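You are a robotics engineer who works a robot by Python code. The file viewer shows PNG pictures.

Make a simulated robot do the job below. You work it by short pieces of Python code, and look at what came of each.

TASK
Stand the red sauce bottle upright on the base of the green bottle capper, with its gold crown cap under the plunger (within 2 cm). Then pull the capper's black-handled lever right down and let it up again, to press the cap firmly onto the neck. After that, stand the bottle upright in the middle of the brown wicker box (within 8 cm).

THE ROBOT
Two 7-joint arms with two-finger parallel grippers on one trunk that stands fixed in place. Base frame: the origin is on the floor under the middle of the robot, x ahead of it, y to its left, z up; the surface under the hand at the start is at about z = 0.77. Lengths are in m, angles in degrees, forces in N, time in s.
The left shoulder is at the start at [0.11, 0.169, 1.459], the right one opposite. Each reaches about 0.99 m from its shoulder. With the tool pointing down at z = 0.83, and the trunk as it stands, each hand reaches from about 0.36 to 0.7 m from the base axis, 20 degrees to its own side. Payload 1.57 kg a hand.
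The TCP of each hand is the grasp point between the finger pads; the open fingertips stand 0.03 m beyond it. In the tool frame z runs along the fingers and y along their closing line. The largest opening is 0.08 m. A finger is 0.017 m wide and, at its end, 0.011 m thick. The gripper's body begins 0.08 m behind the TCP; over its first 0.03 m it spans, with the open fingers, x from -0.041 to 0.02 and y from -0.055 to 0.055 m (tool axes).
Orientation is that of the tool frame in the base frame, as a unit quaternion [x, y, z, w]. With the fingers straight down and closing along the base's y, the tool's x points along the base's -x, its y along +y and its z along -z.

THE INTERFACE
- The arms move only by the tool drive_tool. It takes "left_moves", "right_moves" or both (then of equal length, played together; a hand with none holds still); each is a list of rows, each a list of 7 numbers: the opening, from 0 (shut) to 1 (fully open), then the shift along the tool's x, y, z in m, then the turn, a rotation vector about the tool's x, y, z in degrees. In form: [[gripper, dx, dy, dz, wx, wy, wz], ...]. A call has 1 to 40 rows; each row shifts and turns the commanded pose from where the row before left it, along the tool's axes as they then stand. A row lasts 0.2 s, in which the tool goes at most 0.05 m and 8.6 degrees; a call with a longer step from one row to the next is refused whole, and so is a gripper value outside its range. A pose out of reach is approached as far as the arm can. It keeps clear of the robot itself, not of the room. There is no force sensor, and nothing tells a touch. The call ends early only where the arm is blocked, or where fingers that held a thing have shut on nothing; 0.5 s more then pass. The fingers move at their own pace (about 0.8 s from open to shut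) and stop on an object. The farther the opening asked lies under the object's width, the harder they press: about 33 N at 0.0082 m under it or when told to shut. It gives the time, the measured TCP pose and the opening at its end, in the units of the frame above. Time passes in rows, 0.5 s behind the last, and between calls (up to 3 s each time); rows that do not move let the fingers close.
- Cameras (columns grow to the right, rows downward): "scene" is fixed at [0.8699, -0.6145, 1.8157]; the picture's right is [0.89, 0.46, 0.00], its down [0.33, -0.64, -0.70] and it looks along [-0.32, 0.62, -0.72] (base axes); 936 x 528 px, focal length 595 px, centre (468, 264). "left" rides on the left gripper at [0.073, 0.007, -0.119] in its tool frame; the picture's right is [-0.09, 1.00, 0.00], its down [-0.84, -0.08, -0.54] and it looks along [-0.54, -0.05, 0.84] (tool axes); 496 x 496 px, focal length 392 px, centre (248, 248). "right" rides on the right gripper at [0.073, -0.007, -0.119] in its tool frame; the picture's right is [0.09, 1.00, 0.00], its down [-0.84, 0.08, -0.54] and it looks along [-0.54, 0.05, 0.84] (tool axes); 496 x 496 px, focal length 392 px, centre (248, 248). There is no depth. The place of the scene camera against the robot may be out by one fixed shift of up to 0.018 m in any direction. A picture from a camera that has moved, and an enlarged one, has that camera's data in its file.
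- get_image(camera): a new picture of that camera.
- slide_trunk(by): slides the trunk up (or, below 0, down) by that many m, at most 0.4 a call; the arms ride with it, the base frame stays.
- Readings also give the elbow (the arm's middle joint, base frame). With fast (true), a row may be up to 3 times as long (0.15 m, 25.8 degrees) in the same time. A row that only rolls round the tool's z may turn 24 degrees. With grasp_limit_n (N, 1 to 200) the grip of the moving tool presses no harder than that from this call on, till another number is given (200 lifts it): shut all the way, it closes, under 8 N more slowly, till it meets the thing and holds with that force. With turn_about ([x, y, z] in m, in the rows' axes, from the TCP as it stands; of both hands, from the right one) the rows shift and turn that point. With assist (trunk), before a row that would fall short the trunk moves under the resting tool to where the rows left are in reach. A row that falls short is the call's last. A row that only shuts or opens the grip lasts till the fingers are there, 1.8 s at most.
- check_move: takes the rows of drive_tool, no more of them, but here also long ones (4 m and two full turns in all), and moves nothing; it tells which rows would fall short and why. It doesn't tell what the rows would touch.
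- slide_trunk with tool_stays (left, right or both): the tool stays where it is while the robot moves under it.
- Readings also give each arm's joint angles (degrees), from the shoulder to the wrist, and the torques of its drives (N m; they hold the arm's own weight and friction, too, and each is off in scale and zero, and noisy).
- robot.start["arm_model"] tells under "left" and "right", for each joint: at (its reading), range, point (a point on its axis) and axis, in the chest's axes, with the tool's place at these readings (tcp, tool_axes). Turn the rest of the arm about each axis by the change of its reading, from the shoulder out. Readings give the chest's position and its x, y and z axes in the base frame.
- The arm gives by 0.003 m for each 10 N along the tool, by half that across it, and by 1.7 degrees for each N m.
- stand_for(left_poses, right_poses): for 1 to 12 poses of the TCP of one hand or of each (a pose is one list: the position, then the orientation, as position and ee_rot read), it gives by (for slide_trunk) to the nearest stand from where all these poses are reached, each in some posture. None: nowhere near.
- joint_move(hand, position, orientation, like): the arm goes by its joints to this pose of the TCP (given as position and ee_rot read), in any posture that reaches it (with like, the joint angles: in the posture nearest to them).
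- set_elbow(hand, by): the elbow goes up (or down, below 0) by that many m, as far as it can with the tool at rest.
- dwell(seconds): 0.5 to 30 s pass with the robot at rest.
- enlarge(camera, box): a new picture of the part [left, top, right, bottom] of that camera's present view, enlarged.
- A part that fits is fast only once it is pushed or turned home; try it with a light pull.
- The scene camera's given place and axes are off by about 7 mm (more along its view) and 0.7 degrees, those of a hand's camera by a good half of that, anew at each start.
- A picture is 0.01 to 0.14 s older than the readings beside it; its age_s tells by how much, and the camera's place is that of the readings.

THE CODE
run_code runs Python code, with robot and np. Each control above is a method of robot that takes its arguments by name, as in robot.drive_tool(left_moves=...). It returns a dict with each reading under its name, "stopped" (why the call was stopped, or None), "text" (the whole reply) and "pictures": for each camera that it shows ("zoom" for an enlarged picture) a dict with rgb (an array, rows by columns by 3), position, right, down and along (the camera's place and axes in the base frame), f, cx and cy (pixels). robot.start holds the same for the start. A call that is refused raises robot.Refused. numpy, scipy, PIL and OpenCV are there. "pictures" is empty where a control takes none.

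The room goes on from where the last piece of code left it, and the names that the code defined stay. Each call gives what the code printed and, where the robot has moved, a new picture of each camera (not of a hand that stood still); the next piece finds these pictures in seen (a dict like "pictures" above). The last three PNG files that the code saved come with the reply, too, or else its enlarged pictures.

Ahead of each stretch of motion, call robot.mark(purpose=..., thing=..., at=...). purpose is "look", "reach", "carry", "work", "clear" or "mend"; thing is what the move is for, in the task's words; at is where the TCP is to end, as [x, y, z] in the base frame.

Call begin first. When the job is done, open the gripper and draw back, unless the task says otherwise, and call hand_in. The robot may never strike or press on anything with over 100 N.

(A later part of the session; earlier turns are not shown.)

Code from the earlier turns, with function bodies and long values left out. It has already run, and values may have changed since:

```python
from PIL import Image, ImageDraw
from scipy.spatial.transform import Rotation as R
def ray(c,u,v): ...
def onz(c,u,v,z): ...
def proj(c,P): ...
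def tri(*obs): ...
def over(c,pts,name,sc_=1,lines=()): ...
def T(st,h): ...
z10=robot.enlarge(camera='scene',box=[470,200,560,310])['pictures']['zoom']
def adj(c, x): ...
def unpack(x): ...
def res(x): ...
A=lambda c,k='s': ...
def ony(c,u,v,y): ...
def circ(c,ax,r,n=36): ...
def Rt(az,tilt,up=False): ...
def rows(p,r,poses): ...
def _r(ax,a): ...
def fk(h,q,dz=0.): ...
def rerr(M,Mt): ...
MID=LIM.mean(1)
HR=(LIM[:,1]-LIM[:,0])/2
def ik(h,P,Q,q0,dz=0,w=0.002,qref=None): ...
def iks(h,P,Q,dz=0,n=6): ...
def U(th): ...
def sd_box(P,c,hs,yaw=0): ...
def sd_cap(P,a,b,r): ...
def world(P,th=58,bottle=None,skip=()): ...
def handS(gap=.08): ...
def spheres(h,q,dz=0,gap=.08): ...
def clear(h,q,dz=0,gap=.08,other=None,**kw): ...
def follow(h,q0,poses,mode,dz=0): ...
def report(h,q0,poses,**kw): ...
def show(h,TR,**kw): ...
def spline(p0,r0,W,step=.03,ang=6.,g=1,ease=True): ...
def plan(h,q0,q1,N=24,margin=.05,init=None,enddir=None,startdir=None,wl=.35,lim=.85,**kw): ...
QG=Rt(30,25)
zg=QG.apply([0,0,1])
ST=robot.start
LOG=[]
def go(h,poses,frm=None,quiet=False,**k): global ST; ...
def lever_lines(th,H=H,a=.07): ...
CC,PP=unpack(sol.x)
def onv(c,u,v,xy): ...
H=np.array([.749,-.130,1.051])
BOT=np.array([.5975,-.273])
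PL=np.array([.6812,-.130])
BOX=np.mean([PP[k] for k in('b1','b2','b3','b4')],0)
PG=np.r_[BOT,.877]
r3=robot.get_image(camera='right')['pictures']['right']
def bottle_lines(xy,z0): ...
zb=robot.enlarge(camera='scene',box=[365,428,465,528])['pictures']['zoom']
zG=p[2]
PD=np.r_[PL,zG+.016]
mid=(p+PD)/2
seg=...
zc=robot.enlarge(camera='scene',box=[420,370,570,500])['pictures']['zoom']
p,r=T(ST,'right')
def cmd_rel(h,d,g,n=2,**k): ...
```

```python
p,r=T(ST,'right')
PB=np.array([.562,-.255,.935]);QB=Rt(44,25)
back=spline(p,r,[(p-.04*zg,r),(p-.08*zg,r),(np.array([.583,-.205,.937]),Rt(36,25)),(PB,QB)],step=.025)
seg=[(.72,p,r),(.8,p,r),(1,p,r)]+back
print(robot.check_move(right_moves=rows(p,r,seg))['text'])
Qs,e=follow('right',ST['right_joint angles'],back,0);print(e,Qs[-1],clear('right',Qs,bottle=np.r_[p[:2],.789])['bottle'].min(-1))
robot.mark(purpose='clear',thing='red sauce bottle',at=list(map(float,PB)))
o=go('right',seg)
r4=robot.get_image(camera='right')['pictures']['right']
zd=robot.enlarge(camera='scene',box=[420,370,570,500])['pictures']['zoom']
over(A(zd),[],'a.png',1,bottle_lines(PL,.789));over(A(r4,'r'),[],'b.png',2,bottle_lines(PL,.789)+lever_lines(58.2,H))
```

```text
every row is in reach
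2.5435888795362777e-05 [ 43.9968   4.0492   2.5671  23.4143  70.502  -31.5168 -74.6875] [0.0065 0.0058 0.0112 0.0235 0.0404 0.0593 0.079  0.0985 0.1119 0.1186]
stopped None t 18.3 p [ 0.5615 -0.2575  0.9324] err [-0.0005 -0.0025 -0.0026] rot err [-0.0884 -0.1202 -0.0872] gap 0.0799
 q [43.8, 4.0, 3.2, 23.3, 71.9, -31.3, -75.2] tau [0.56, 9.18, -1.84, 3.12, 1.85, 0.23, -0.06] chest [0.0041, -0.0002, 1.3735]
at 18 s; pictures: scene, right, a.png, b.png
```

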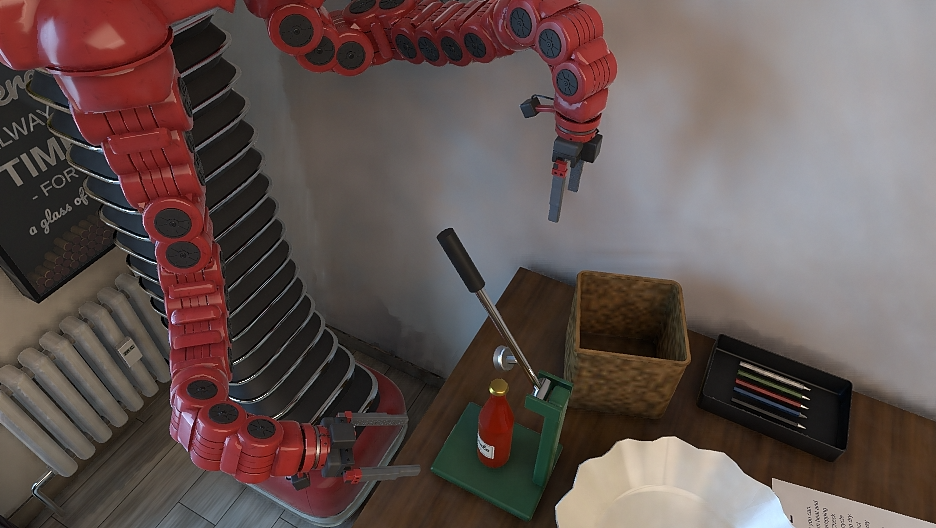

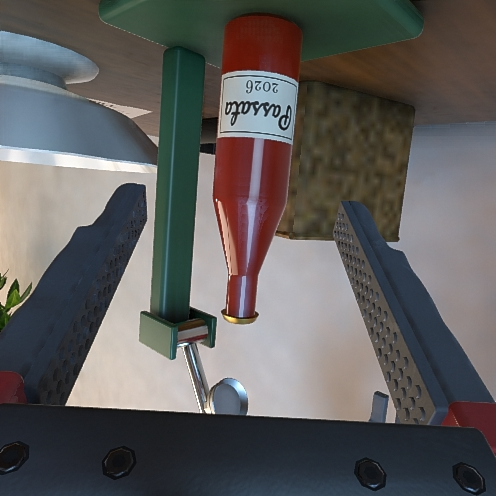

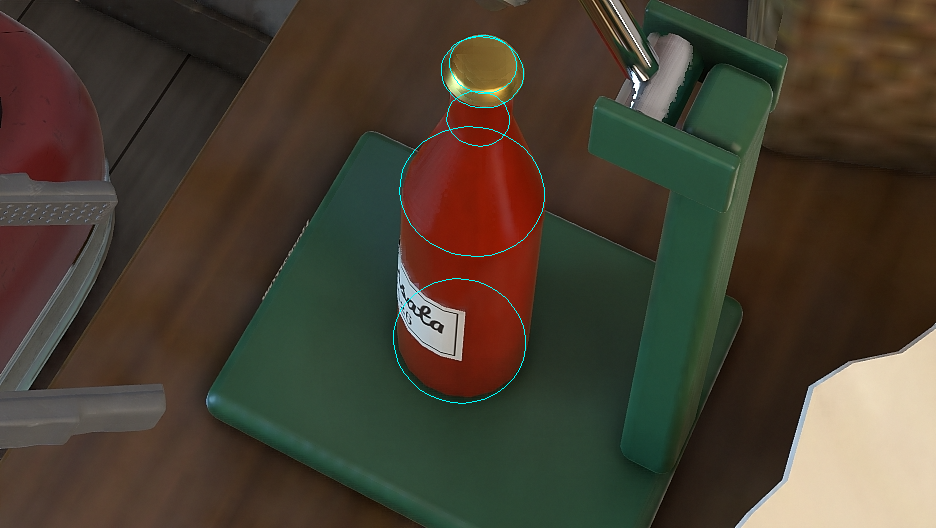

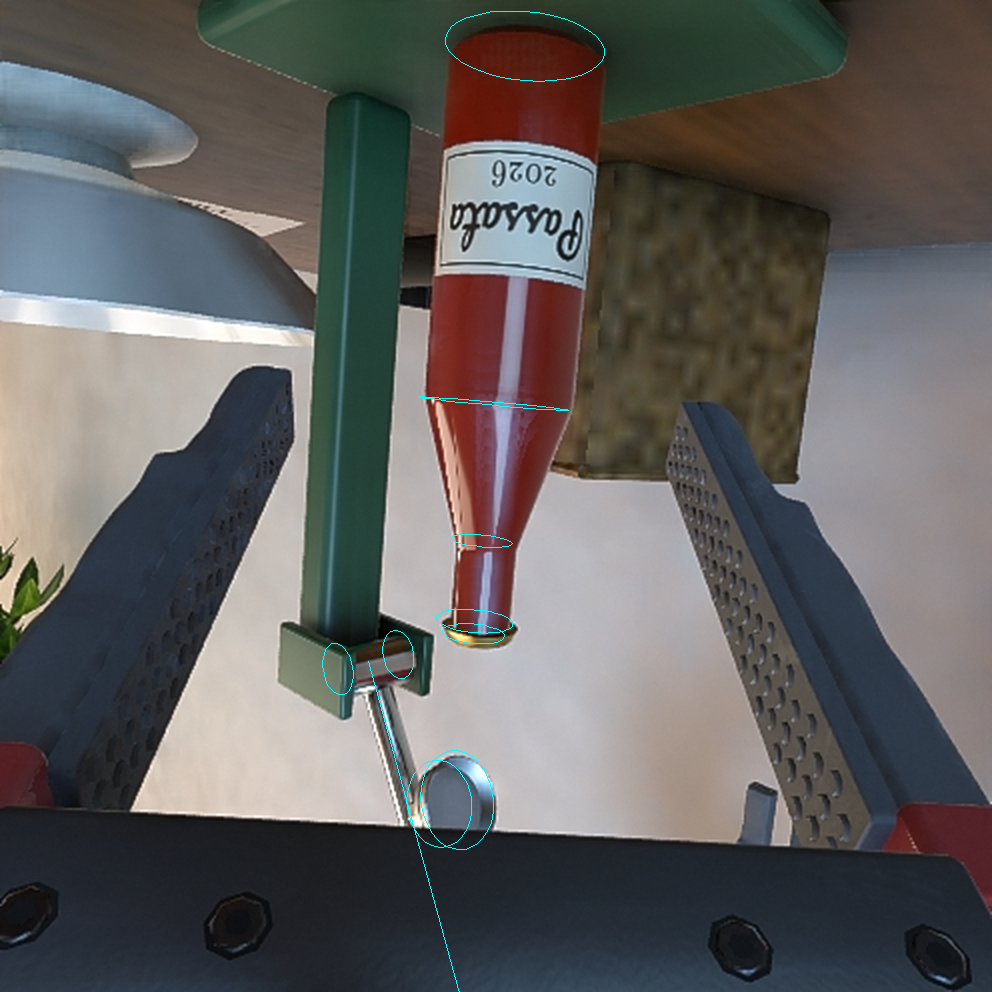

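```python
capb=robot.enlarge(camera='right',box=[198,270,282,354])['pictures']['zoom']
capbs=robot.enlarge(camera='scene',box=[455,345,545,433])['pictures']['zoom']
e1,e0=ony(A(z10),131,162,-.130),ony(A(z10),286,420,-.130)
for e_ in(e1,e0):d=e_-H;print(e_,np.linalg.norm(d),np.degrees(np.arctan2(d[2],-d[0])))
TH0=57.8;RG=.255
def QL(th,al,up):
    a=np.radians(al);Yv=np.array([0,1.,0]);z=-Yv*np.cos(a)-U(th)*np.sin(a);x=(U(th)*np.cos(a)-Yv*np.sin(a))*(1 if up else -1)
    return R.from_matrix(np.array([x,np.cross(z,x),z]).T)
p,r=T(ST,'left');qL=np.array(ST['left_joint angles']);qR=np.array(ST['right_joint angles'])
PN=np.r_[PL,.789+.202]
for up in(1,0):
  for al in(15,30):
    Q0=QL(TH0,al,up);z0=Q0.apply([0,0,1]);P0=H+RG*U(TH0)
    QN=Rt(-45,30,up);zn=QN.apply([0,0,1]);QX=Rt(-15 if up else 5,30,up)
    segs=[spline(p,r,[(P0-.08*z0,Q0),(P0,Q0)]),[(1,H+RG*U(t),QL(t,al,up)) for t in np.linspace(TH0,-12,15)],[(1,H+RG*U(t),QL(t,al,up)) for t in np.linspace(-12,TH0,15)],
      spline(P0,Q0,[(P0-.07*z0,Q0),(PN-.12*zn,QN),(PN,QN)]),spline(PN,QN,[(PN+[-.02,.05,.03],QN),([.67,-.02,1.17],Rt(-35,30,up)),(np.r_[BOX[:2],1.21],QX)]),spline(np.r_[BOX[:2],1.21],QX,[(np.r_[BOX[:2],.98],QX)])]
    print('up',up,'al',al,'turn',np.degrees((r.inv()*Q0).magnitude()),np.degrees((QN.inv()*Q0).magnitude()))
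    q=qL
    for s in segs:
        Qs,e=follow('left',q,s,0);q=Qs[-1];D=clear('left',Qs,other=qR,skip=('handle','rod'))
        print('  ',len(s),'%.4f'%e,np.round(q),'lim %.2f'%(np.abs(Qs-MID)/HR)[2:].max(),{k:round(float(v.min()),3) for k,v in D.items() if v.min()<.06})
    allp=sum([s[1::3]+[s[-1]] for s in segs],[])
    try:print(len(allp),robot.check_move(left_moves=rows(p,r,allp[:40]))['text'])
    except robot.Refused as ex:print(ex)
over(capb,[],'a.png',1);over(capbs,[],'b.png',1)
```

```text
[ 0.5902 -0.13    1.3033] 0.2981436359247568 57.812016931345184
[ 0.6382 -0.13    1.2261] 0.20719262254242152 57.672144730766995
up 1 al 15 turn 97.57241328565216 59.96035150730371
   23 0.0053 [ 32.  14. -35.  19.  24. -35.  92.] lim 1.00 {'wall': -0.038}
   15 0.0000 [ 15.  -0. -14.  22.  66. -30. -14.] lim 1.00 {'other': 0.051}
   15 0.0000 [ 28.  14. -32.  21.  29. -35.  95.] lim 1.00 {'other': 0.051}
   20 0.0002 [-14.   9.  -4.  22.  22. -21. 148.] lim 1.00 {'plunger': 0.036, 'column': 0.003}
   18 0.0000 [  8.  18.  -2.  22.  16. -29. 167.] lim 0.97 {'plunger': 0.032, 'column': 0.01}
   10 0.0000 [  8.  13.  -2.  16.  23. -16. 151.] lim 0.95 {'box': 0.024}
40 left hand would fall short: row 6 (row 6: joint 3, 6 at its end (1 is at the shoulder); short by 0.006 m and 1.0 degrees; another posture of the arm reaches the last pose; with assist the robot looks for a place from which the rows are in reach)
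up 1 al 30 turn 93.25502110146194 54.842611538194106
   22 0.0310 [ 19.  15. -36.  24.   2. -39.  96.] lim 1.00 {'wall': -0.027}
   15 0.0171 [ 13.  -4. -18.  24.  62. -26. -20.] lim 1.00 {'other': 0.052}
   15 0.0003 [  7.  17. -18.  26.  33. -38. 112.] lim 1.00 {'other': 0.052}
   19 0.0001 [-21.   9.   4.  22.  31. -20. 155.] lim 1.00 {'plunger': 0.036, 'column': 0.003}
   18 0.0000 [  4.  18.   3.  22.  22. -28. 169.] lim 1.00 {'plunger': 0.032, 'column': 0.01}
   10 0.0000 [  3.  13.   2.  16.  27. -16. 153.] lim 0.97 {'box': 0.024}
38 left hand would fall short: row 5, 6, 7, 8, 9, 10, 11, 12, 13, 14, 15, 16, 17, 18, 19, 20, 21, 22, 23, 24, 25, 26, 27, 28, 29, 30, 31 (row 5: joint 3, 6 at its end (1 is at the shoulder); short by 0.022 m and 8.0 degrees; another posture of the arm reaches the last pose; with assist the robot looks for a place from which the rows are in reach)
up 0 al 15 turn 130.52376496519068 59.96035150730371
   29 0.0473 [ 33.  14. -35.  19.  24. -35. -88.] lim 1.00 {'wall': -0.05}
   15 0.0300 [ -11.    0.    5.   25.   90.  -21. -172.] lim 1.00 {}
   15 0.0300 [ -6.  17.   4.  23.  80. -31. -70.] lim 0.96 {}
   20 0.0000 [-33.   9.  14.  21.  44. -18. -17.] lim 0.85 {'wall': 0.041, 'plunger': 0.043, 'column': 0.003}
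   18 0.0000 [-27.  18.  24.  21.  21. -27.  16.] lim 0.81 {'plunger': 0.033, 'column': 0.01}
   10 0.0000 [-32.  12.  20.  14.  12. -13.  23.] lim 0.65 {'box': 0.022}
42 left hand would fall short: row 2, 3, 4, 5, 6, 7, 8, 9, 10, 11, 12, 13, 14, 15, 16, 17, 18, 19, 20, 21, 22, 23, 24, 25, 26, 27, 28, 29, 30, 31, 32, 33, 34, 35, 36, 37, 38, 39, 40 (row 2: joint 3, 6 at its end (1 is at the shoulder); short by 0.015 m and 12.0 degrees; another posture of the arm reaches the last pose; with assist the robot looks for a place from which the rows are in reach)
up 0 al 30 turn 121.41226056183133 54.842611538194106
   27 0.0531 [ 19.  15. -36.  24.   2. -39. -84.] lim 1.00 {'wall': -0.026}
   15 0.0250 [ -23.   -3.    8.   27.   91.  -11. -172.] lim 1.00 {'other': 0.058}
   15 0.0250 [  5.  17. -15.  26.  38. -38. -66.] lim 0.99 {'other': 0.058}
   19 0.0001 [-21.   9.   4.  22.  31. -20. -25.] lim 1.00 {'plunger': 0.043, 'column': 0.003}
   18 0.0000 [-14.  18.  12.  23.   7. -28.  11.] lim 0.88 {'plunger': 0.033, 'column': 0.01}
   10 0.0000 [-17.  12.  10.  16.   0. -15.  18.] lim 0.66 {'box': 0.022}
40 left hand would fall short: row 2, 3, 4, 5, 6, 7, 8, 9, 10, 11, 12, 13, 14, 15, 16, 17, 18, 19, 20, 21, 22, 23, 24, 25, 26, 27, 28, 29, 30, 31, 32, 33, 34, 35, 36, 37, 38, 39, 40 (row 2: joint 3, 6 at its end (1 is at the shoulder); short by 0.024 m and 13.0 degrees; another posture of the arm reaches the last pose; with assist the robot looks for a place from which the rows are in reach)
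at 18 s; pictures: scene, a.png, b.png
```

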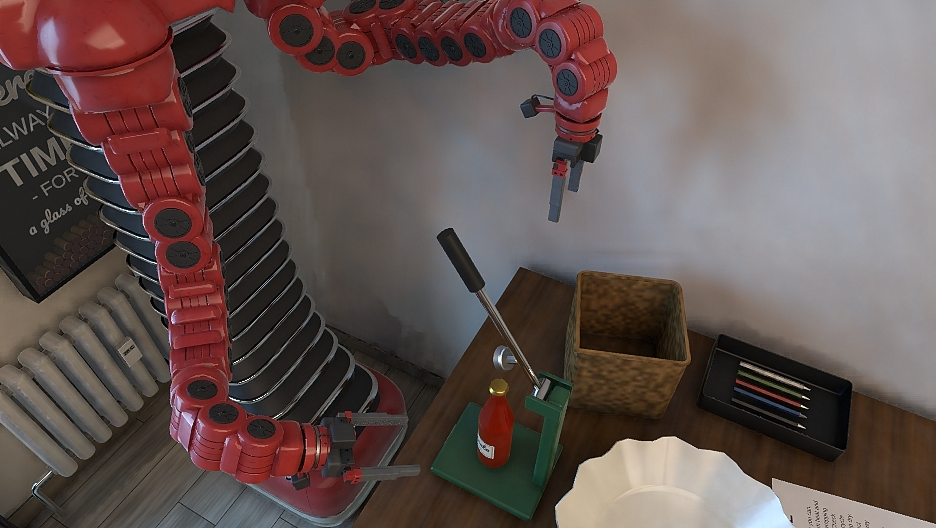

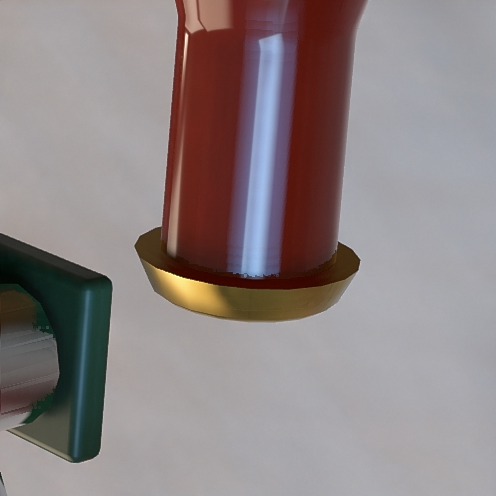

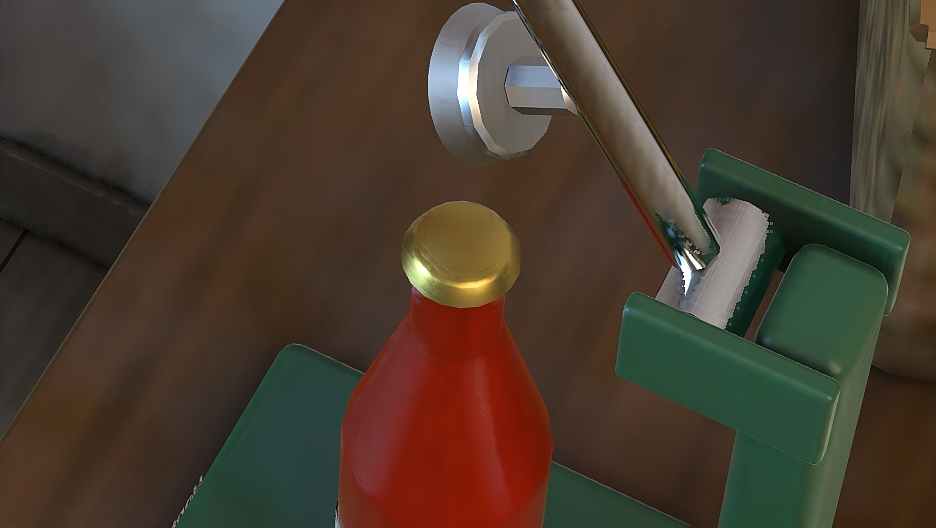

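```python
kwl=dict(other=qR,bottle=np.r_[PL,.8])
RES={}
for al in(0,12):
    Q0=QL(TH0,al,1);z0=Q0.apply([0,0,1]);P0=H+RG*U(TH0)
    q1,e=ik('left',P0-.075*z0,Q0,[2,17,-3,19,86,-30,93]);print('al',al,q1,e)
    TL=plan('left',qL,q1,N=16,enddir=z0,margin=.04,**kwl)
    poses=show('left',TL,**kwl);RES[al]=poses
    seg=spline(p,r,[(P,Q) for g,P,Q in poses],step=.03,ang=6)
    report('left',qL,seg,**kwl)
    for m in range(4):
        Qs,e=follow('left',qL,seg,m);print(np.round(clear('left',Qs)['wall'].min(-1),3))
    print(len(seg),robot.check_move(left_moves=rows(p,r,seg+[(1,H+RG*U(t),QL(t,al,1)) for t in np.r_[np.linspace(TH0,-14,8),np.linspace(-5,TH0,7)]]))['text'])
print(clear('left',qL)['wall'].min())
```

```text
al 0 [ 10.4386  16.7412  -1.8903  18.702   92.3792 -32.5141  93.2079] 1.0942226799536823e-05
[ 48.  35. -30.   6.  16. -39.  20.] [0.6633 0.1654 1.1901] [ 0.05 -0.02 -1.  ] (0.013, 'wall')
[ 43.  34. -27.   6.  19. -38.  23.] [0.6826 0.1313 1.1858] [ 0.08 -0.15 -0.99] (0.024, 'wall')
[ 39.  33. -25.   6.  23. -36.  27.] [0.6982 0.1006 1.1835] [ 0.1  -0.27 -0.96] (0.033, 'wall')
[ 36.  32. -22.   6.  27. -35.  30.] [0.7093 0.074  1.1838] [ 0.12 -0.4  -0.91] (0.04, 'wall')
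[ 34.  31. -20.   7.  32. -35.  34.] [0.7158 0.0509 1.1867] [ 0.13 -0.52 -0.85] (0.045, 'wall')
[ 32.  29. -19.   7.  37. -34.  37.] [0.7182 0.0308 1.1915] [ 0.13 -0.62 -0.77] (0.05, 'wall')
[ 30.  28. -17.   8.  43. -34.  40.] [0.717  0.0135 1.198 ] [ 0.12 -0.72 -0.69] (0.055, 'wall')
[ 29.  27. -16.   9.  48. -34.  44.] [ 0.7127 -0.0015  1.2057] [ 0.11 -0.79 -0.6 ] (0.061, 'wall')
[ 27.  26. -14.  10.  54. -34.  49.] [ 0.7055 -0.0143  1.2141] [ 0.09 -0.86 -0.51] (0.064, 'wall')
[ 25.  24. -13.  11.  60. -34.  53.] [ 0.6959 -0.0252  1.223 ] [ 0.07 -0.91 -0.42] (0.063, 'wall')
[ 23.  23. -11.  12.  65. -34.  58.] [ 0.6841 -0.0341  1.2319] [ 0.05 -0.94 -0.33] (0.062, 'wall')
[ 21.  22. -10.  13.  70. -34.  64.] [ 0.6706 -0.0412  1.2406] [ 0.03 -0.97 -0.25] (0.058, 'handle')
[ 19.  21.  -9.  15.  76. -34.  70.] [ 0.656  -0.0466  1.2487] [ 0.01 -0.98 -0.18] (0.047, 'handle')
[ 17.  19.  -7.  16.  81. -34.  76.] [ 0.6414 -0.0505  1.2559] [-0.01 -0.99 -0.12] (0.044, 'handle')
[ 15.  18.  -5.  17.  85. -34.  82.] [ 0.628  -0.053   1.2616] [-0.02 -1.   -0.07] (0.045, 'handle')
[ 13.  18.  -4.  18.  89. -33.  88.] [ 0.6178 -0.0545  1.2654] [-0.02 -1.   -0.03] (0.046, 'handle')
[ 10.  17.  -2.  19.  92. -33.  93.] [ 0.6131 -0.055   1.2668] [ 0. -1.  0.] (0.046, 'handle')
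len 0.3173784889702027
0 err 0.0000 [ 48.  16. -31.  13.  54. -34.  82.] {'wall': 0.016, 'rod': 0.051, 'handle': 0.045}
1 err 0.0000 [ 58.  16. -36.  10.  51. -32.  77.] {'wall': 0.014, 'rod': 0.051, 'handle': 0.045}
2 err 0.0001 [ 58.  16. -36.  10.  51. -32.  77.] {'wall': 0.016, 'rod': 0.051, 'handle': 0.045}
3 err 0.0000 [ 12.  17.  -3.  19.  90. -33.  93.] {'wall': 0.016, 'rod': 0.051, 'handle': 0.045}
[0.016 0.019 0.025 0.031 0.036 0.04  0.043 0.045 0.047 0.047 0.048 0.047
 0.047 0.046 0.045 0.045 0.045 0.046 0.049 0.056 0.061 0.065]
[0.016 0.019 0.023 0.028 0.032 0.034 0.036 0.036 0.036 0.036 0.034 0.033
 0.031 0.028 0.026 0.023 0.02  0.017 0.014 0.02  0.039 0.047]
[0.016 0.019 0.024 0.03  0.034 0.037 0.04  0.041 0.042 0.042 0.041 0.04
 0.039 0.037 0.034 0.032 0.029 0.026 0.024 0.022 0.039 0.047]
[0.016 0.021 0.031 0.043 0.054 0.067 0.076 0.083 0.08  0.075 0.071 0.068
 0.065 0.064 0.063 0.063 0.065 0.066 0.069 0.071 0.072 0.073]
22 every row is in reach
al 12 [  7.4724  16.7609   0.9538  22.863   86.3777 -32.8374 108.4604] 1.4302611051265083e-05
[ 48.  35. -30.   6.  16. -39.  20.] [0.6633 0.1654 1.1901] [ 0.05 -0.02 -1.  ] (0.013, 'wall')
[ 43.  34. -27.   6.  19. -38.  24.] [0.6839 0.1306 1.1874] [ 0.08 -0.15 -0.98] (0.024, 'wall')
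[ 39.  33. -24.   6.  23. -36.  27.] [0.7008 0.0991 1.1866] [ 0.11 -0.29 -0.95] (0.033, 'wall')
[ 36.  31. -22.   7.  27. -35.  31.] [0.7129 0.0717 1.1884] [ 0.14 -0.42 -0.9 ] (0.041, 'wall')
[ 33.  30. -20.   8.  32. -35.  35.] [0.7203 0.0479 1.1924] [ 0.15 -0.54 -0.83] (0.047, 'wall')
[ 31.  29. -18.   8.  37. -34.  39.] [0.7232 0.0272 1.1984] [ 0.16 -0.64 -0.75] (0.054, 'wall')
[ 29.  27. -16.  10.  43. -34.  43.] [0.7221 0.0094 1.2059] [ 0.16 -0.73 -0.67] (0.06, 'wall')
[ 27.  26. -15.  11.  48. -34.  47.] [ 0.7173 -0.006   1.2144] [ 0.15 -0.8  -0.58] (0.067, 'wall')
[ 24.  25. -13.  12.  54. -34.  53.] [ 0.7093 -0.0191  1.2236] [ 0.14 -0.86 -0.49] (0.07, 'wall')
[ 22.  23. -11.  13.  59. -34.  58.] [ 0.6983 -0.03    1.2331] [ 0.13 -0.9  -0.41] (0.07, 'wall')
[ 20.  22. -10.  15.  64. -34.  65.] [ 0.6848 -0.0389  1.2427] [ 0.11 -0.93 -0.34] (0.063, 'rod')
[ 17.  21.  -8.  16.  69. -34.  71.] [ 0.6694 -0.046   1.2519] [ 0.1  -0.95 -0.28] (0.05, 'handle')
[ 15.  20.  -6.  18.  74. -34.  79.] [ 0.6528 -0.0513  1.2604] [ 0.08 -0.97 -0.24] (0.041, 'handle')
[ 13.  19.  -5.  19.  78. -34.  86.] [ 0.6363 -0.055   1.2679] [ 0.07 -0.98 -0.2 ] (0.04, 'handle')
[ 11.  18.  -3.  20.  82. -34.  94.] [ 0.6214 -0.0574  1.2741] [ 0.07 -0.98 -0.18] (0.041, 'handle')
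[  9.  17.  -1.  22.  84. -33. 101.] [ 0.61   -0.0581  1.2783] [ 0.08 -0.98 -0.18] (0.044, 'handle')
[  7.  17.   1.  23.  86. -33. 108.] [ 0.6048 -0.0566  1.28  ] [ 0.11 -0.98 -0.18] (0.045, 'handle')
len 0.3370133819399317
0 err 0.0000 [ 40.  14. -33.  20.  36. -38.  94.] {'wall': 0.016, 'rod': 0.047, 'handle': 0.04}
1 err 0.0001 [ 43.  14. -36.  19.  32. -38.  92.] {'wall': 0.011, 'rod': 0.047, 'handle': 0.04}
2 err 0.0001 [ 43.  14. -36.  19.  32. -38.  92.] {'wall': 0.016, 'rod': 0.047, 'handle': 0.04}
3 err 0.0000 [  9.  17.  -1.  23.  83. -33. 108.] {'wall': 0.016, 'rod': 0.047, 'handle': 0.04}
[0.016 0.019 0.024 0.03  0.035 0.039 0.042 0.044 0.046 0.046 0.046 0.046
 0.046 0.045 0.045 0.047 0.053 0.063 0.077 0.083 0.085]
[0.016 0.019 0.023 0.027 0.031 0.033 0.034 0.035 0.034 0.033 0.032 0.029
 0.027 0.023 0.019 0.015 0.011 0.045 0.071 0.08  0.083]
[0.016 0.019 0.023 0.029 0.033 0.036 0.038 0.04  0.04  0.04  0.039 0.037
 0.035 0.032 0.028 0.024 0.02  0.045 0.071 0.08  0.083]
[0.016 0.021 0.031 0.042 0.054 0.067 0.076 0.083 0.081 0.077 0.074 0.072
 0.07  0.07  0.071 0.072 0.074 0.076 0.077 0.077 0.076]
21 every row is in reach
0.013129815533534137
at 18 s; pictures: scene
```

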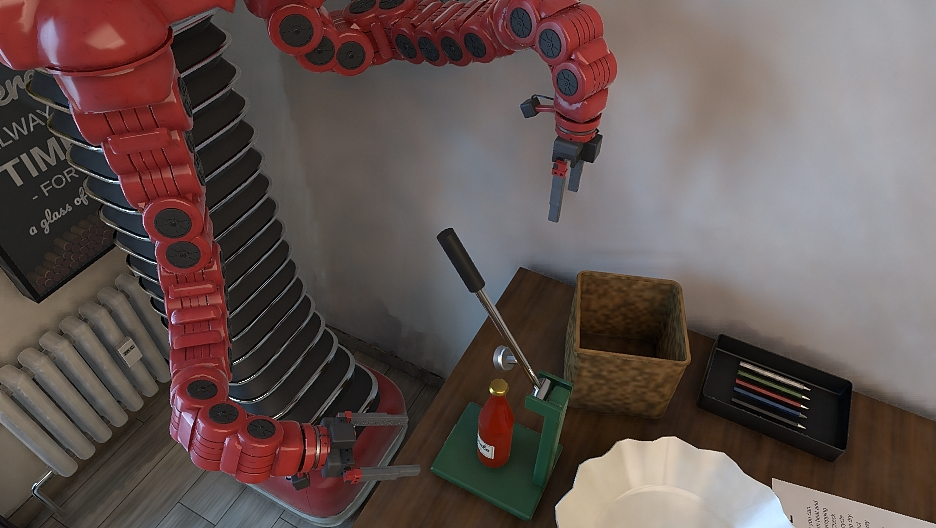

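```python
AL=0;Q0=QL(TH0,AL,1);z0=Q0.apply([0,0,1]);P0=H+RG*U(TH0)
p,r=T(ST,'left')
seg=spline(p,r,[(P,Q) for g,P,Q in RES[AL]],step=.03,ang=6)
robot.mark(purpose='reach',thing="capper's black-handled lever",at=list(map(float,P0)))
o=go('left',seg)
l1=robot.get_image(camera='left')['pictures']['left']
over(A(l1,'l'),[P0],'a.png',2,lever_lines(TH0,H)+bottle_lines(PL,.789))
ze=robot.enlarge(camera='scene',box=[400,170,580,320])['pictures']['zoom']
p,r=T(ST,'left')
def tips(h):
    p,r=T(ST,h);g=ST[h+'_finger_gap']/2
    return [p+r.apply([dx,s*dy,.03]) for s in(-1,1) for dx in(-.0085,.0085) for dy in(g,g+.011)]
over(A(ze),tips('left')+[P0],'b.png',1,lever_lines(TH0,H))
```

```text
stopped None t 23.2 p [ 0.6133 -0.0563  1.2646] err [ 0.0002 -0.0013 -0.0022] rot err [ 0.073  -0.1383 -0.0399] gap 0.0803
 q [44.7, 15.3, -29.8, 14.7, 54.9, -34.5, 83.8] tau [0.63, 11.69, -7.2, 4.72, 2.26, 0.13, 0.09] chest [0.003, -0.0007, 1.3738]
at 23 s; pictures: scene, left, a.png, b.png
```

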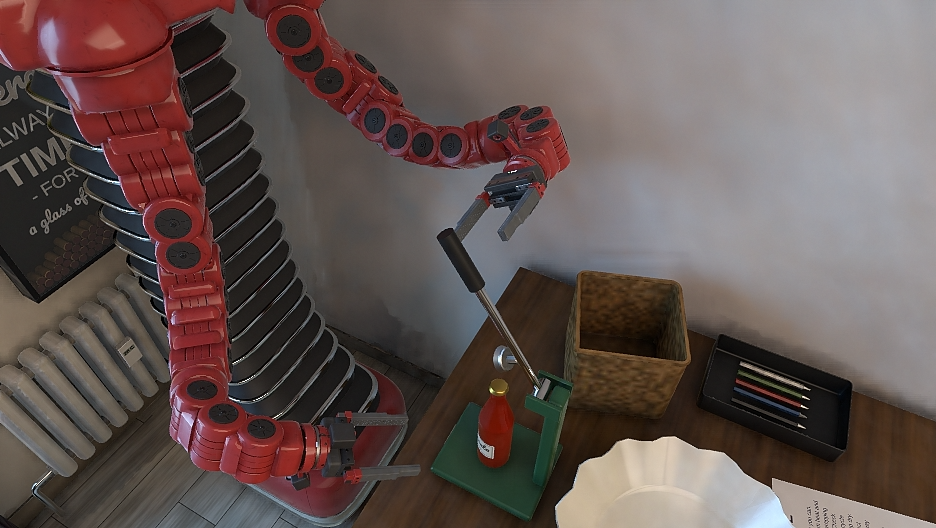

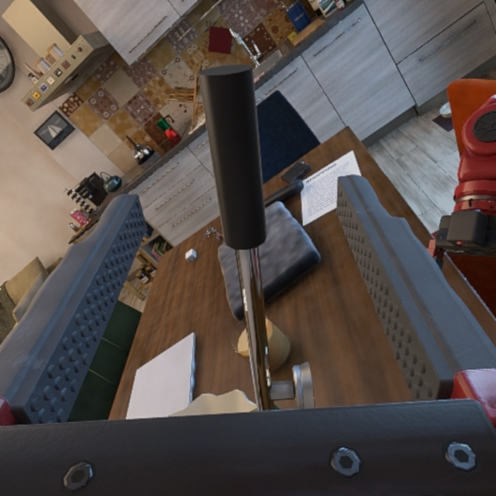

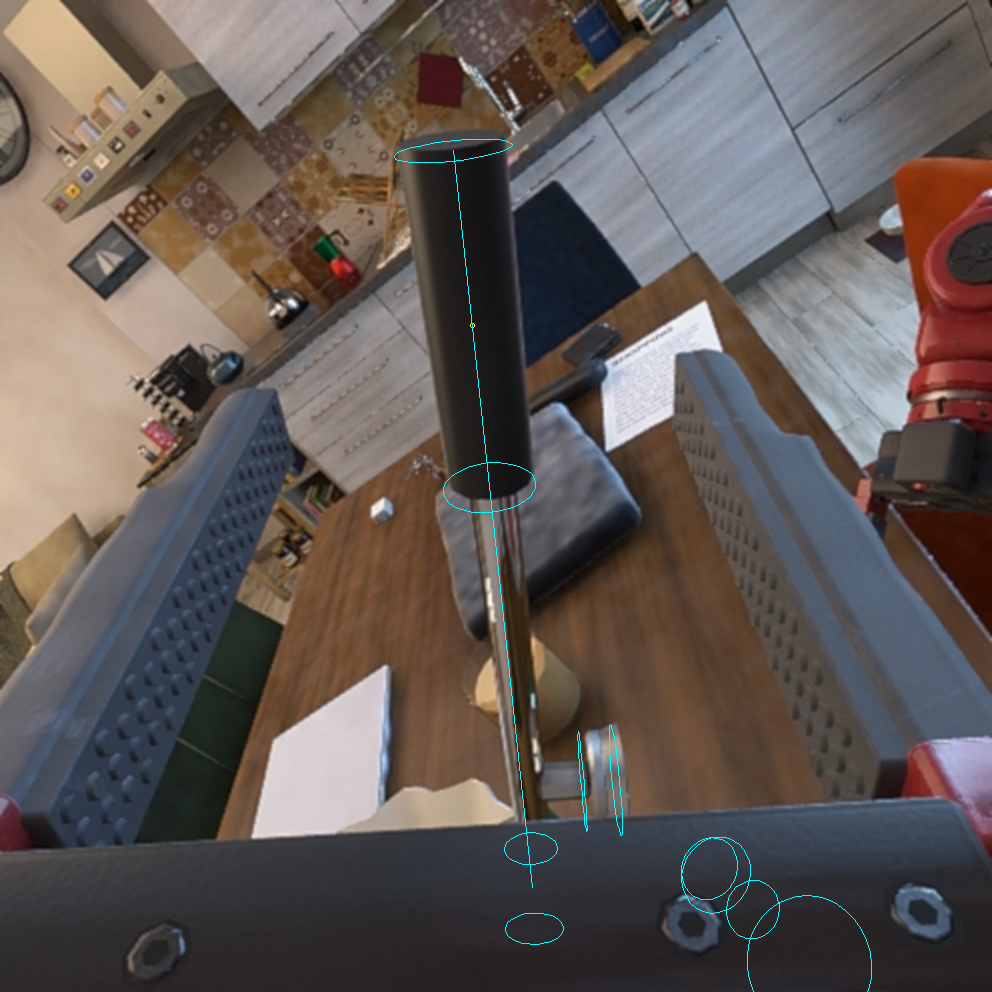

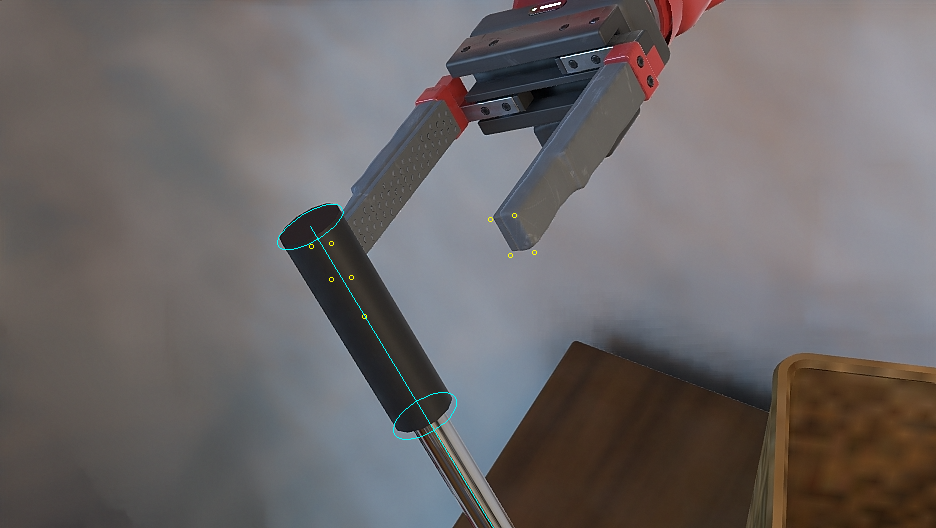

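```python
def jac(h,q):
    q=np.array(q,float);Q=q+np.vstack([np.zeros(7),np.eye(7)*.01]);p,M,pts=fk(h,Q)
    k=np.radians(.01);return ((p[1:]-p[0])/k).T,(pts[1:,:,2]-pts[0,:,2])/k,(rerr(M[1:],M[0])/k).T
def gfeat(h,q):
    J,Z,_=jac(h,q);return np.c_[Z[:,2:10].sum(1),Z[:,10:14].sum(1),Z[:,14],J[2]]
dat=[('left',robot.start),('right',robot.start),('right',LOG[0]),('right',LOG[1]),('right',LOG[5]),('left',LOG[6])]
from scipy.optimize import nnls
Xg=np.vstack([gfeat(h,s[h+'_joint angles']) for h,s in dat]);yg=np.concatenate([s[h+'_joint torques'] for h,s in dat])
GW,rn=nnls(Xg,yg);print(GW,np.std(Xg@GW-yg))
def force(h,s=None):
    s=s or ST;q=s[h+'_joint angles'];t=np.array(s[h+'_joint torques'])-gfeat(h,q)@GW;J=jac(h,q)[0]
    w=1/np.array([.6,1,.8,.8,.3,.4,.2]);F=np.linalg.lstsq(J.T*w[:,None],t*w,rcond=None)[0];return F
print('bottle held',force('right',LOG[3]),'set',force('right',LOG[4]),'left now',force('left'))
p,r=T(ST,'left')
seg=spline(p,r,[(P0,Q0)],step=.02)
seg=[(g_,P,Q) for g_,(g,P,Q) in zip(np.linspace(.95,.65,len(seg)),seg)]+[(.65,P0,Q0),(0,P0,Q0)]
o=go('left',seg);CMD=(P0,Q0);print(force('left'))
```

```text
[2.9032 0.     0.     2.8359] 1.3254811117963918
bottle held [2.2103 1.867  3.9859] set [ 2.3888  0.5897 -2.4557] left now [-2.9772  0.7584  2.8939]
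stopped None t 25.7 p [ 0.6134 -0.1285  1.2682] err [0.0003 0.0015 0.0014] rot err [-0.1346  0.0809  0.2595] gap 0.0246
 q [34.0, 15.3, -29.0, 15.3, 51.8, -31.9, 84.9] tau [-0.04, 11.56, -6.71, 0.56, 1.94, -0.55, 0.02] chest [0.003, -0.0007, 1.374]
[-2.568  -1.566   0.5573]
at 26 s; pictures: scene, left
```

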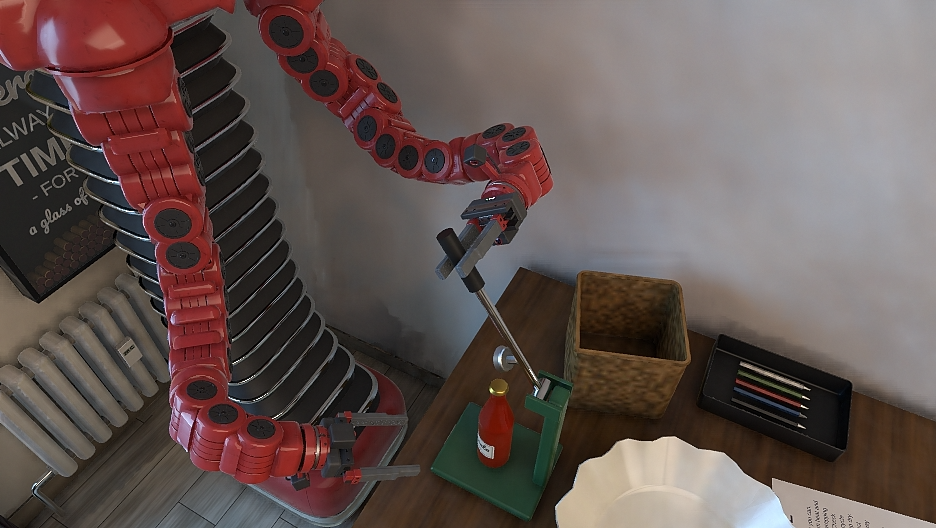

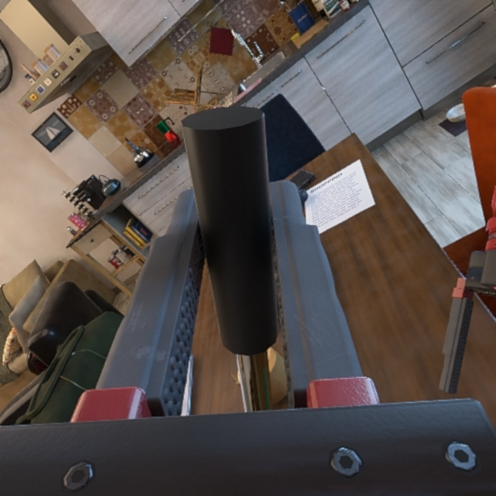

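```python
pg,rg=T(ST,'left');d=pg-H;THG=np.degrees(np.arctan2(d[2],-d[0]));print(THG,np.hypot(d[0],d[2]))
def lev(th):
    Rr=R.from_euler('y',th-THG,degrees=True);return H+Rr.apply(pg-H),Rr*rg
print(lev(0)[0]);THC=THG
def stroke(ths,g=0):
    global THC
    o=go('left',[(g,*lev(t)) for t in ths],frm=lev(THC));THC=ths[-1]
    p,r=T(ST,'left');d=p-H;th=np.degrees(np.arctan2(d[2],-d[0]));F=force('left')
    print(' th cmd %.2f meas %.2f rad %.4f  Fn %.1f Fr %.1f Fy %.1f'%(THC,th,np.hypot(d[0],d[2]),F@U(th-90),F@U(th),F[1]));return th,F@U(th-90)
w=np.r_[.3,.6,np.ones(11),.7,.4];ths=THG+(4-THG)*np.cumsum(w)/w.sum()
print(robot.check_move(left_moves=rows(pg,rg,[(0,*lev(t)) for t in list(ths)+[-5,-10,-16]]))['text'])
report('left',ST['left_joint angles'],[(0,*lev(t)) for t in list(ths)+[-5,-10,-14]],other=qR,gap=.025,skip=('handle',))
robot.mark(purpose='work',thing="capper's black-handled lever",at=list(map(float,lev(-7)[0])))
stroke(list(ths))
c1=robot.enlarge(camera='right',box=[140,250,340,450]);c2=robot.enlarge(camera='scene',box=[360,290,590,470])
```

```text
58.023079670604986 0.25605311948890613
[ 0.4929 -0.1285  1.051 ]
every row is in reach
0 err 0.0000 [ 18.   4. -12.  18.  66. -34. -18.] {'rod': 0.033, 'other': 0.064}
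1 err 0.0000 [ 33.   3. -21.  17.  45. -36. -23.] {'rod': 0.033, 'other': 0.064}
2 err 0.0000 [ 26.   4. -17.  17.  56. -35. -20.] {'rod': 0.033, 'other': 0.064}
3 err 0.0000 [ -2.   6.   1.  18.  92. -30. -16.] {'rod': 0.033, 'other': 0.064}
stopped stopped in row 15 (left hand): the arm was blocked; the commanded pose is now the measured one t 29.3 p [ 0.4969 -0.128   1.0915] err [0.0033 0.0005 0.0226] rot err [-0.7656  3.4411 -0.0169] gap 0.0246
 q [8.7, 4.3, -9.3, 24.2, 75.5, -33.3, 27.2] tau [-0.78, 13.1, -5.84, 4.16, 2.91, -1.28, -0.38] chest [0.0036, -0.0006, 1.3719]
 th cmd 4.00 meas 9.13 rad 0.2553  Fn -3.8 Fr 4.1 Fy -1.4
at 29 s; pictures: scene, left, 085_zoom.png, 086_zoom.png
```

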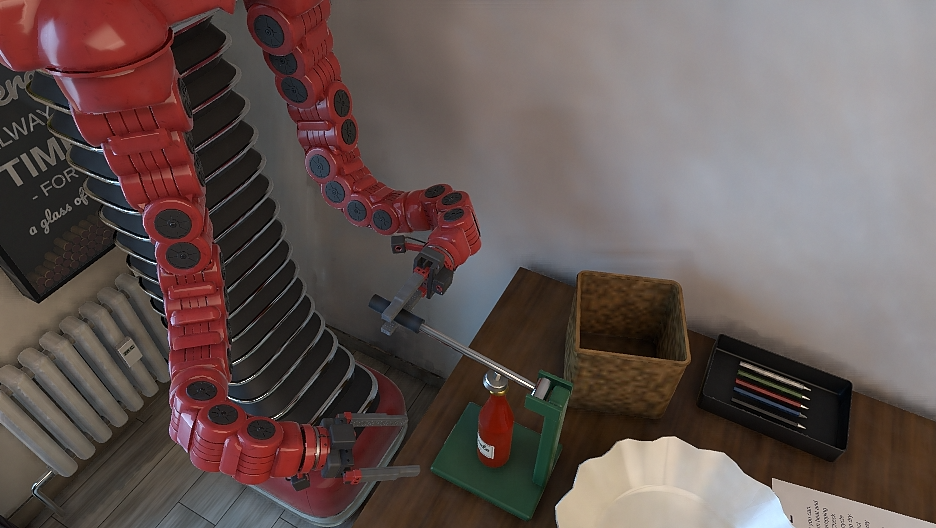

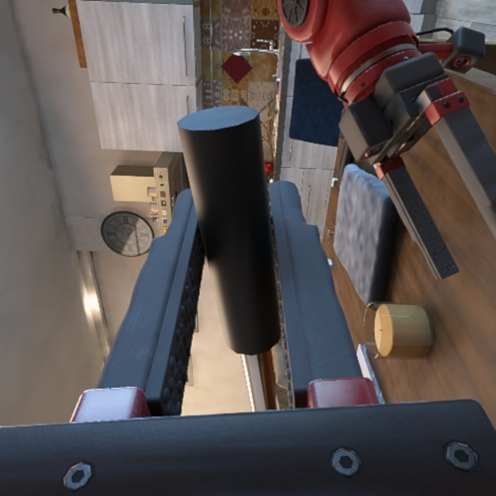

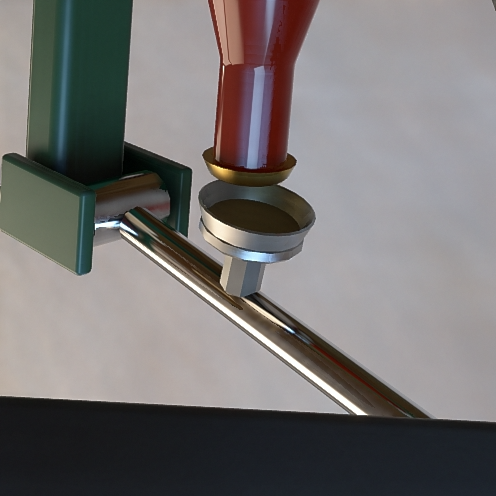

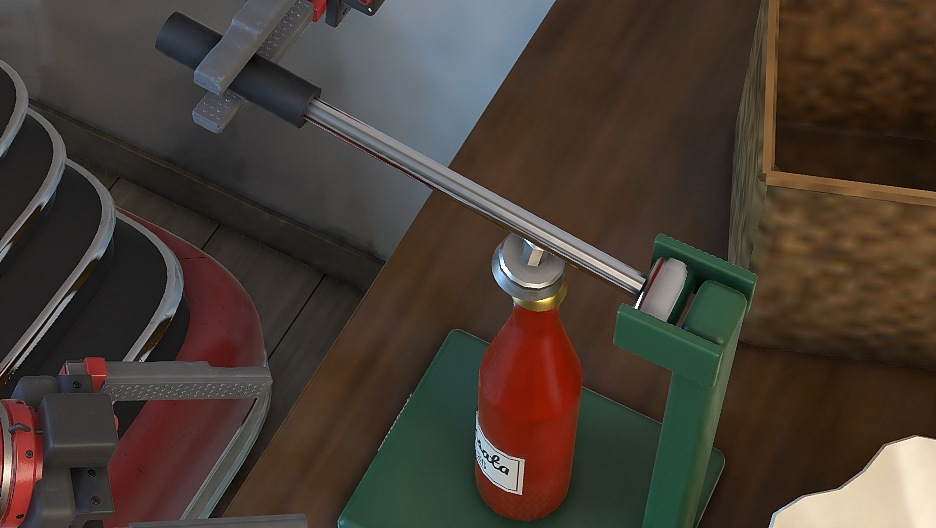

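```python
print(ST['text'])
q=np.array(ST['left_joint angles']);p_,M_,pts=fk('left',q);print(p_);print(pts)
print({k:round(float(v.min()),3) for k,v in clear('left',q,other=np.array(ST['right_joint angles']),gap=.025,th=9).items()})
a=A(c1['pictures']['zoom'],'r');over(a,[],'a.png',2,lever_lines(9.13,H)+bottle_lines(PL,.789))
over(A(c2['pictures']['zoom']),tips('left'),'b.png',1,lever_lines(9.13,H)+bottle_lines(PL,.789))
capc=robot.enlarge(camera='right',box=[198,270,282,354])['pictures']['zoom']
Image.fromarray(np.hstack([capb['rgb'],capc['rgb']])).save('c.png')
```

```text
clock: 29.3
left_position: [0.4969, -0.128, 1.0915]
left_ee_rot: [0.045, -0.699, 0.712, 0.045]
left_finger_gap: 0.0246
left_joint angles: [8.7, 4.3, -9.3, 24.2, 75.5, -33.3, 27.2]
left_joint torques: [-0.78, 13.1, -5.84, 4.16, 2.91, -1.28, -0.38]
left_elbow: [0.3091, 0.1396, 1.0212]
right_position: [0.5616, -0.2575, 0.9328]
right_ee_rot: [-0.316, 0.782, 0.201, 0.499]
right_finger_gap: 0.0799
right_joint angles: [43.5, 4.1, 3.4, 23.3, 72.2, -31.3, -74.8]
right_joint torques: [0.57, 8.47, -1.98, 2.66, 1.82, 0.17, -0.01]
right_elbow: [0.2297, -0.3169, 1.0046]
left joints allow a turn about the tool's z of: [190.0, -150.0]
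trunk travel left (down, up): [-0.774, 0.116]
chest position: [0.0036, -0.0006, 1.3719]
chest axes: [[1.0, 0.0, -0.0026], [0.0, 1.0, 0.0006], [0.0026, -0.0006, 1.0]]
stopped in row 15 (left hand): the arm was blocked; the commanded pose is now the measured one
[ 0.4935 -0.128   1.0942]
[[0.1104 0.1694 1.4595]
 [0.1104 0.1694 1.3745]
 [0.1147 0.1701 1.3171]
 [0.1232 0.1714 1.2601]
 [0.1359 0.1733 1.204 ]
 [0.1498 0.166  1.1486]
 [0.1647 0.1497 1.0953]
 [0.2009 0.1383 1.0521]
 [0.2523 0.1338 1.0264]
 [0.3097 0.137  1.0227]
 [0.363  0.1474 1.0418]
 [0.4136 0.1572 1.0599]
 [0.4634 0.1348 1.0783]
 [0.4932 0.0869 1.09  ]
 [0.4933 0.0269 1.0912]]
{'table': 0.258, 'wall': 0.132, 'rod': 0.037, 'handle': -0.008, 'plunger': 0.149, 'column': 0.219, 'base': 0.254, 'box': 0.213, 'bowl': 0.332, 'other': 0.126}
at 29 s; pictures: a.png, b.png, c.png
```

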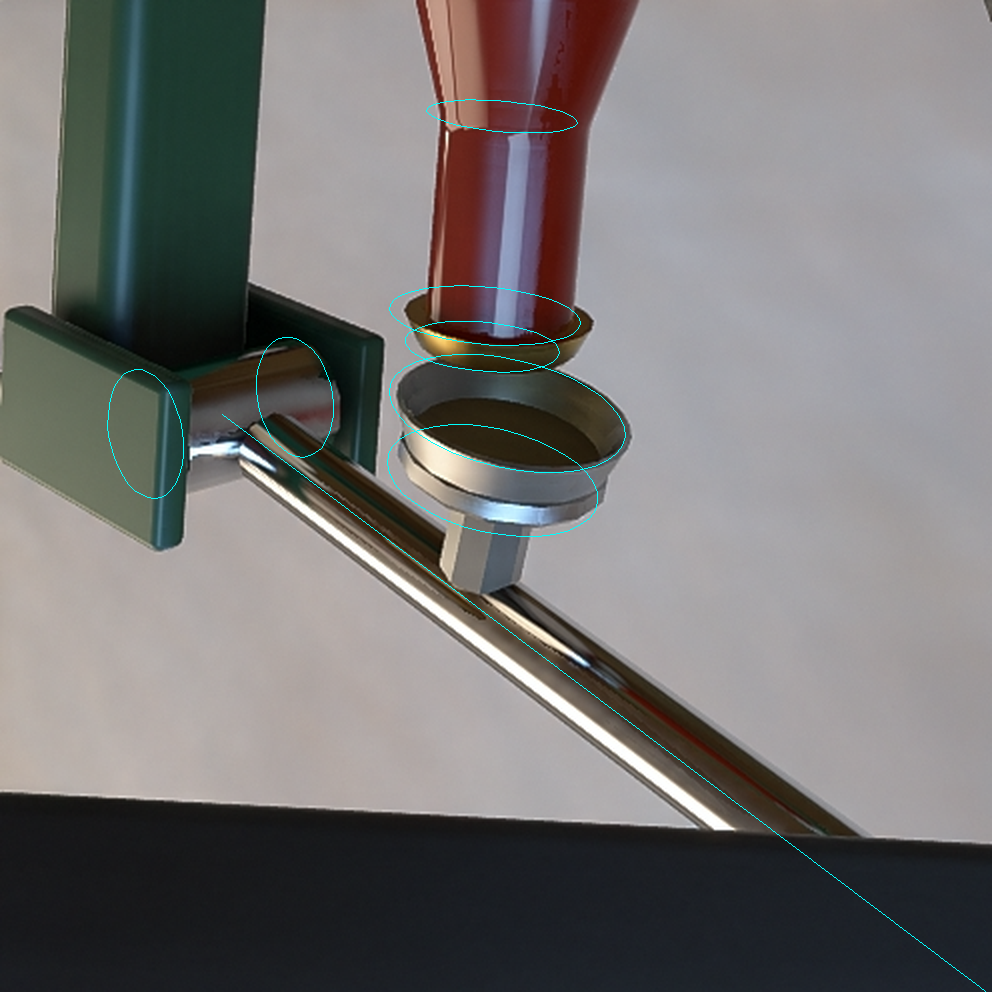

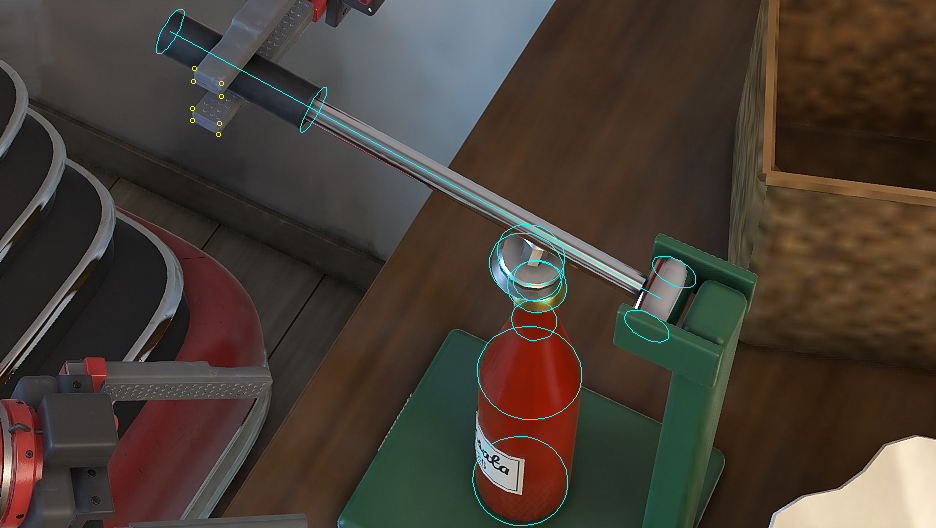

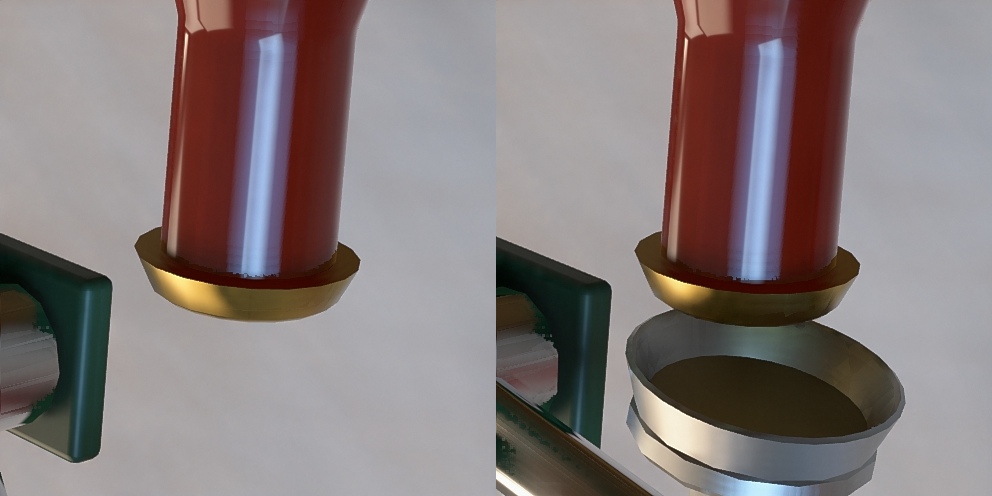

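```python
def stroke(ths,g=0):
    global THC
    frm=T(ST,'left') if ST['stopped'] else lev(THC)
    o=go('left',[(g,*lev(t)) for t in ths],frm=frm);THC=ths[-1]
    p,r=T(ST,'left');d=p-H;th=np.degrees(np.arctan2(d[2],-d[0]));F=force('left')
    print(' th cmd %.2f meas %.2f rad %.4f  Fn %.1f Fr %.1f Fy %.1f'%(THC,th,np.hypot(d[0],d[2]),F@U(th-90),F@U(th),F[1]));return th,F@U(th-90)
th,F=stroke([8.5,7.9])
```

```text
stopped None t 30.0 p [ 0.4947 -0.1278  1.0903] err [-0.0007  0.0007  0.0041] rot err [-0.7546 -0.2967  0.1704] gap 0.0246
 q [8.6, 4.3, -9.2, 24.2, 75.4, -33.2, 26.9] tau [-1.64, 1.17, 0.08, -4.28, 0.96, -5.35, -0.25] chest [0.0034, -0.0016, 1.3731]
 th cmd 7.90 meas 8.79 rad 0.2573  Fn 5.4 Fr 5.6 Fy -1.0
at 30 s; pictures: scene
```

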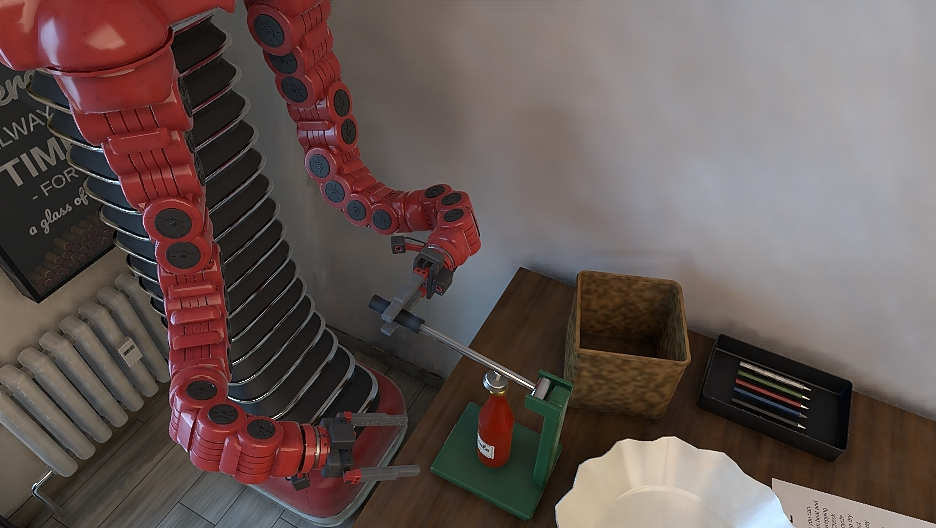

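```python
for t in (6.9,5.9,4.9):
    th,F=stroke([t+.5,t])
    if ST['stopped'] or F>32: break
c1=robot.enlarge(camera='right',box=[140,250,340,450]);c2=robot.enlarge(camera='scene',box=[360,290,590,528])
```

```text
stopped None t 30.8 p [ 0.4947 -0.1278  1.0902] err [-0.0001  0.0007  0.0084] rot err [-0.9083  0.3801  0.336 ] gap 0.0247
 q [8.6, 4.2, -9.2, 24.1, 75.5, -33.1, 26.3] tau [-3.01, -18.54, 12.66, -16.67, -3.42, -11.28, -0.79] chest [0.0035, -0.0012, 1.3748]
 th cmd 6.90 meas 8.76 rad 0.2573  Fn 21.8 Fr 6.8 Fy 2.2
stopped None t 31.7 p [ 0.4949 -0.1285  1.086 ] err [0.0006 0.     0.0087] rot err [-1.1737  0.3224 -0.0618] gap 0.0248
 q [8.7, 4.3, -9.1, 23.8, 75.9, -33.1, 24.2] tau [-2.31, -20.32, 14.07, -19.14, -4.26, -11.24, -0.76] chest [0.003, -0.0011, 1.3746]
 th cmd 5.90 meas 7.84 rad 0.2565  Fn 24.1 Fr 6.1 Fy 2.4
stopped None t 32.5 p [ 0.4961 -0.1287  1.0818] err [ 0.0022 -0.0002  0.0089] rot err [-0.8425  0.3515  0.079 ] gap 0.0248
 q [8.6, 4.2, -8.9, 23.8, 75.8, -33.1, 22.8] tau [-2.75, -19.24, 13.63, -17.7, -4.26, -10.41, -0.68] chest [0.0031, -0.0011, 1.3746]
 th cmd 4.90 meas 6.94 rad 0.2548  Fn 23.0 Fr 5.7 Fy 1.8
at 33 s; pictures: scene, left, 094_zoom.png, 095_zoom.png
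```

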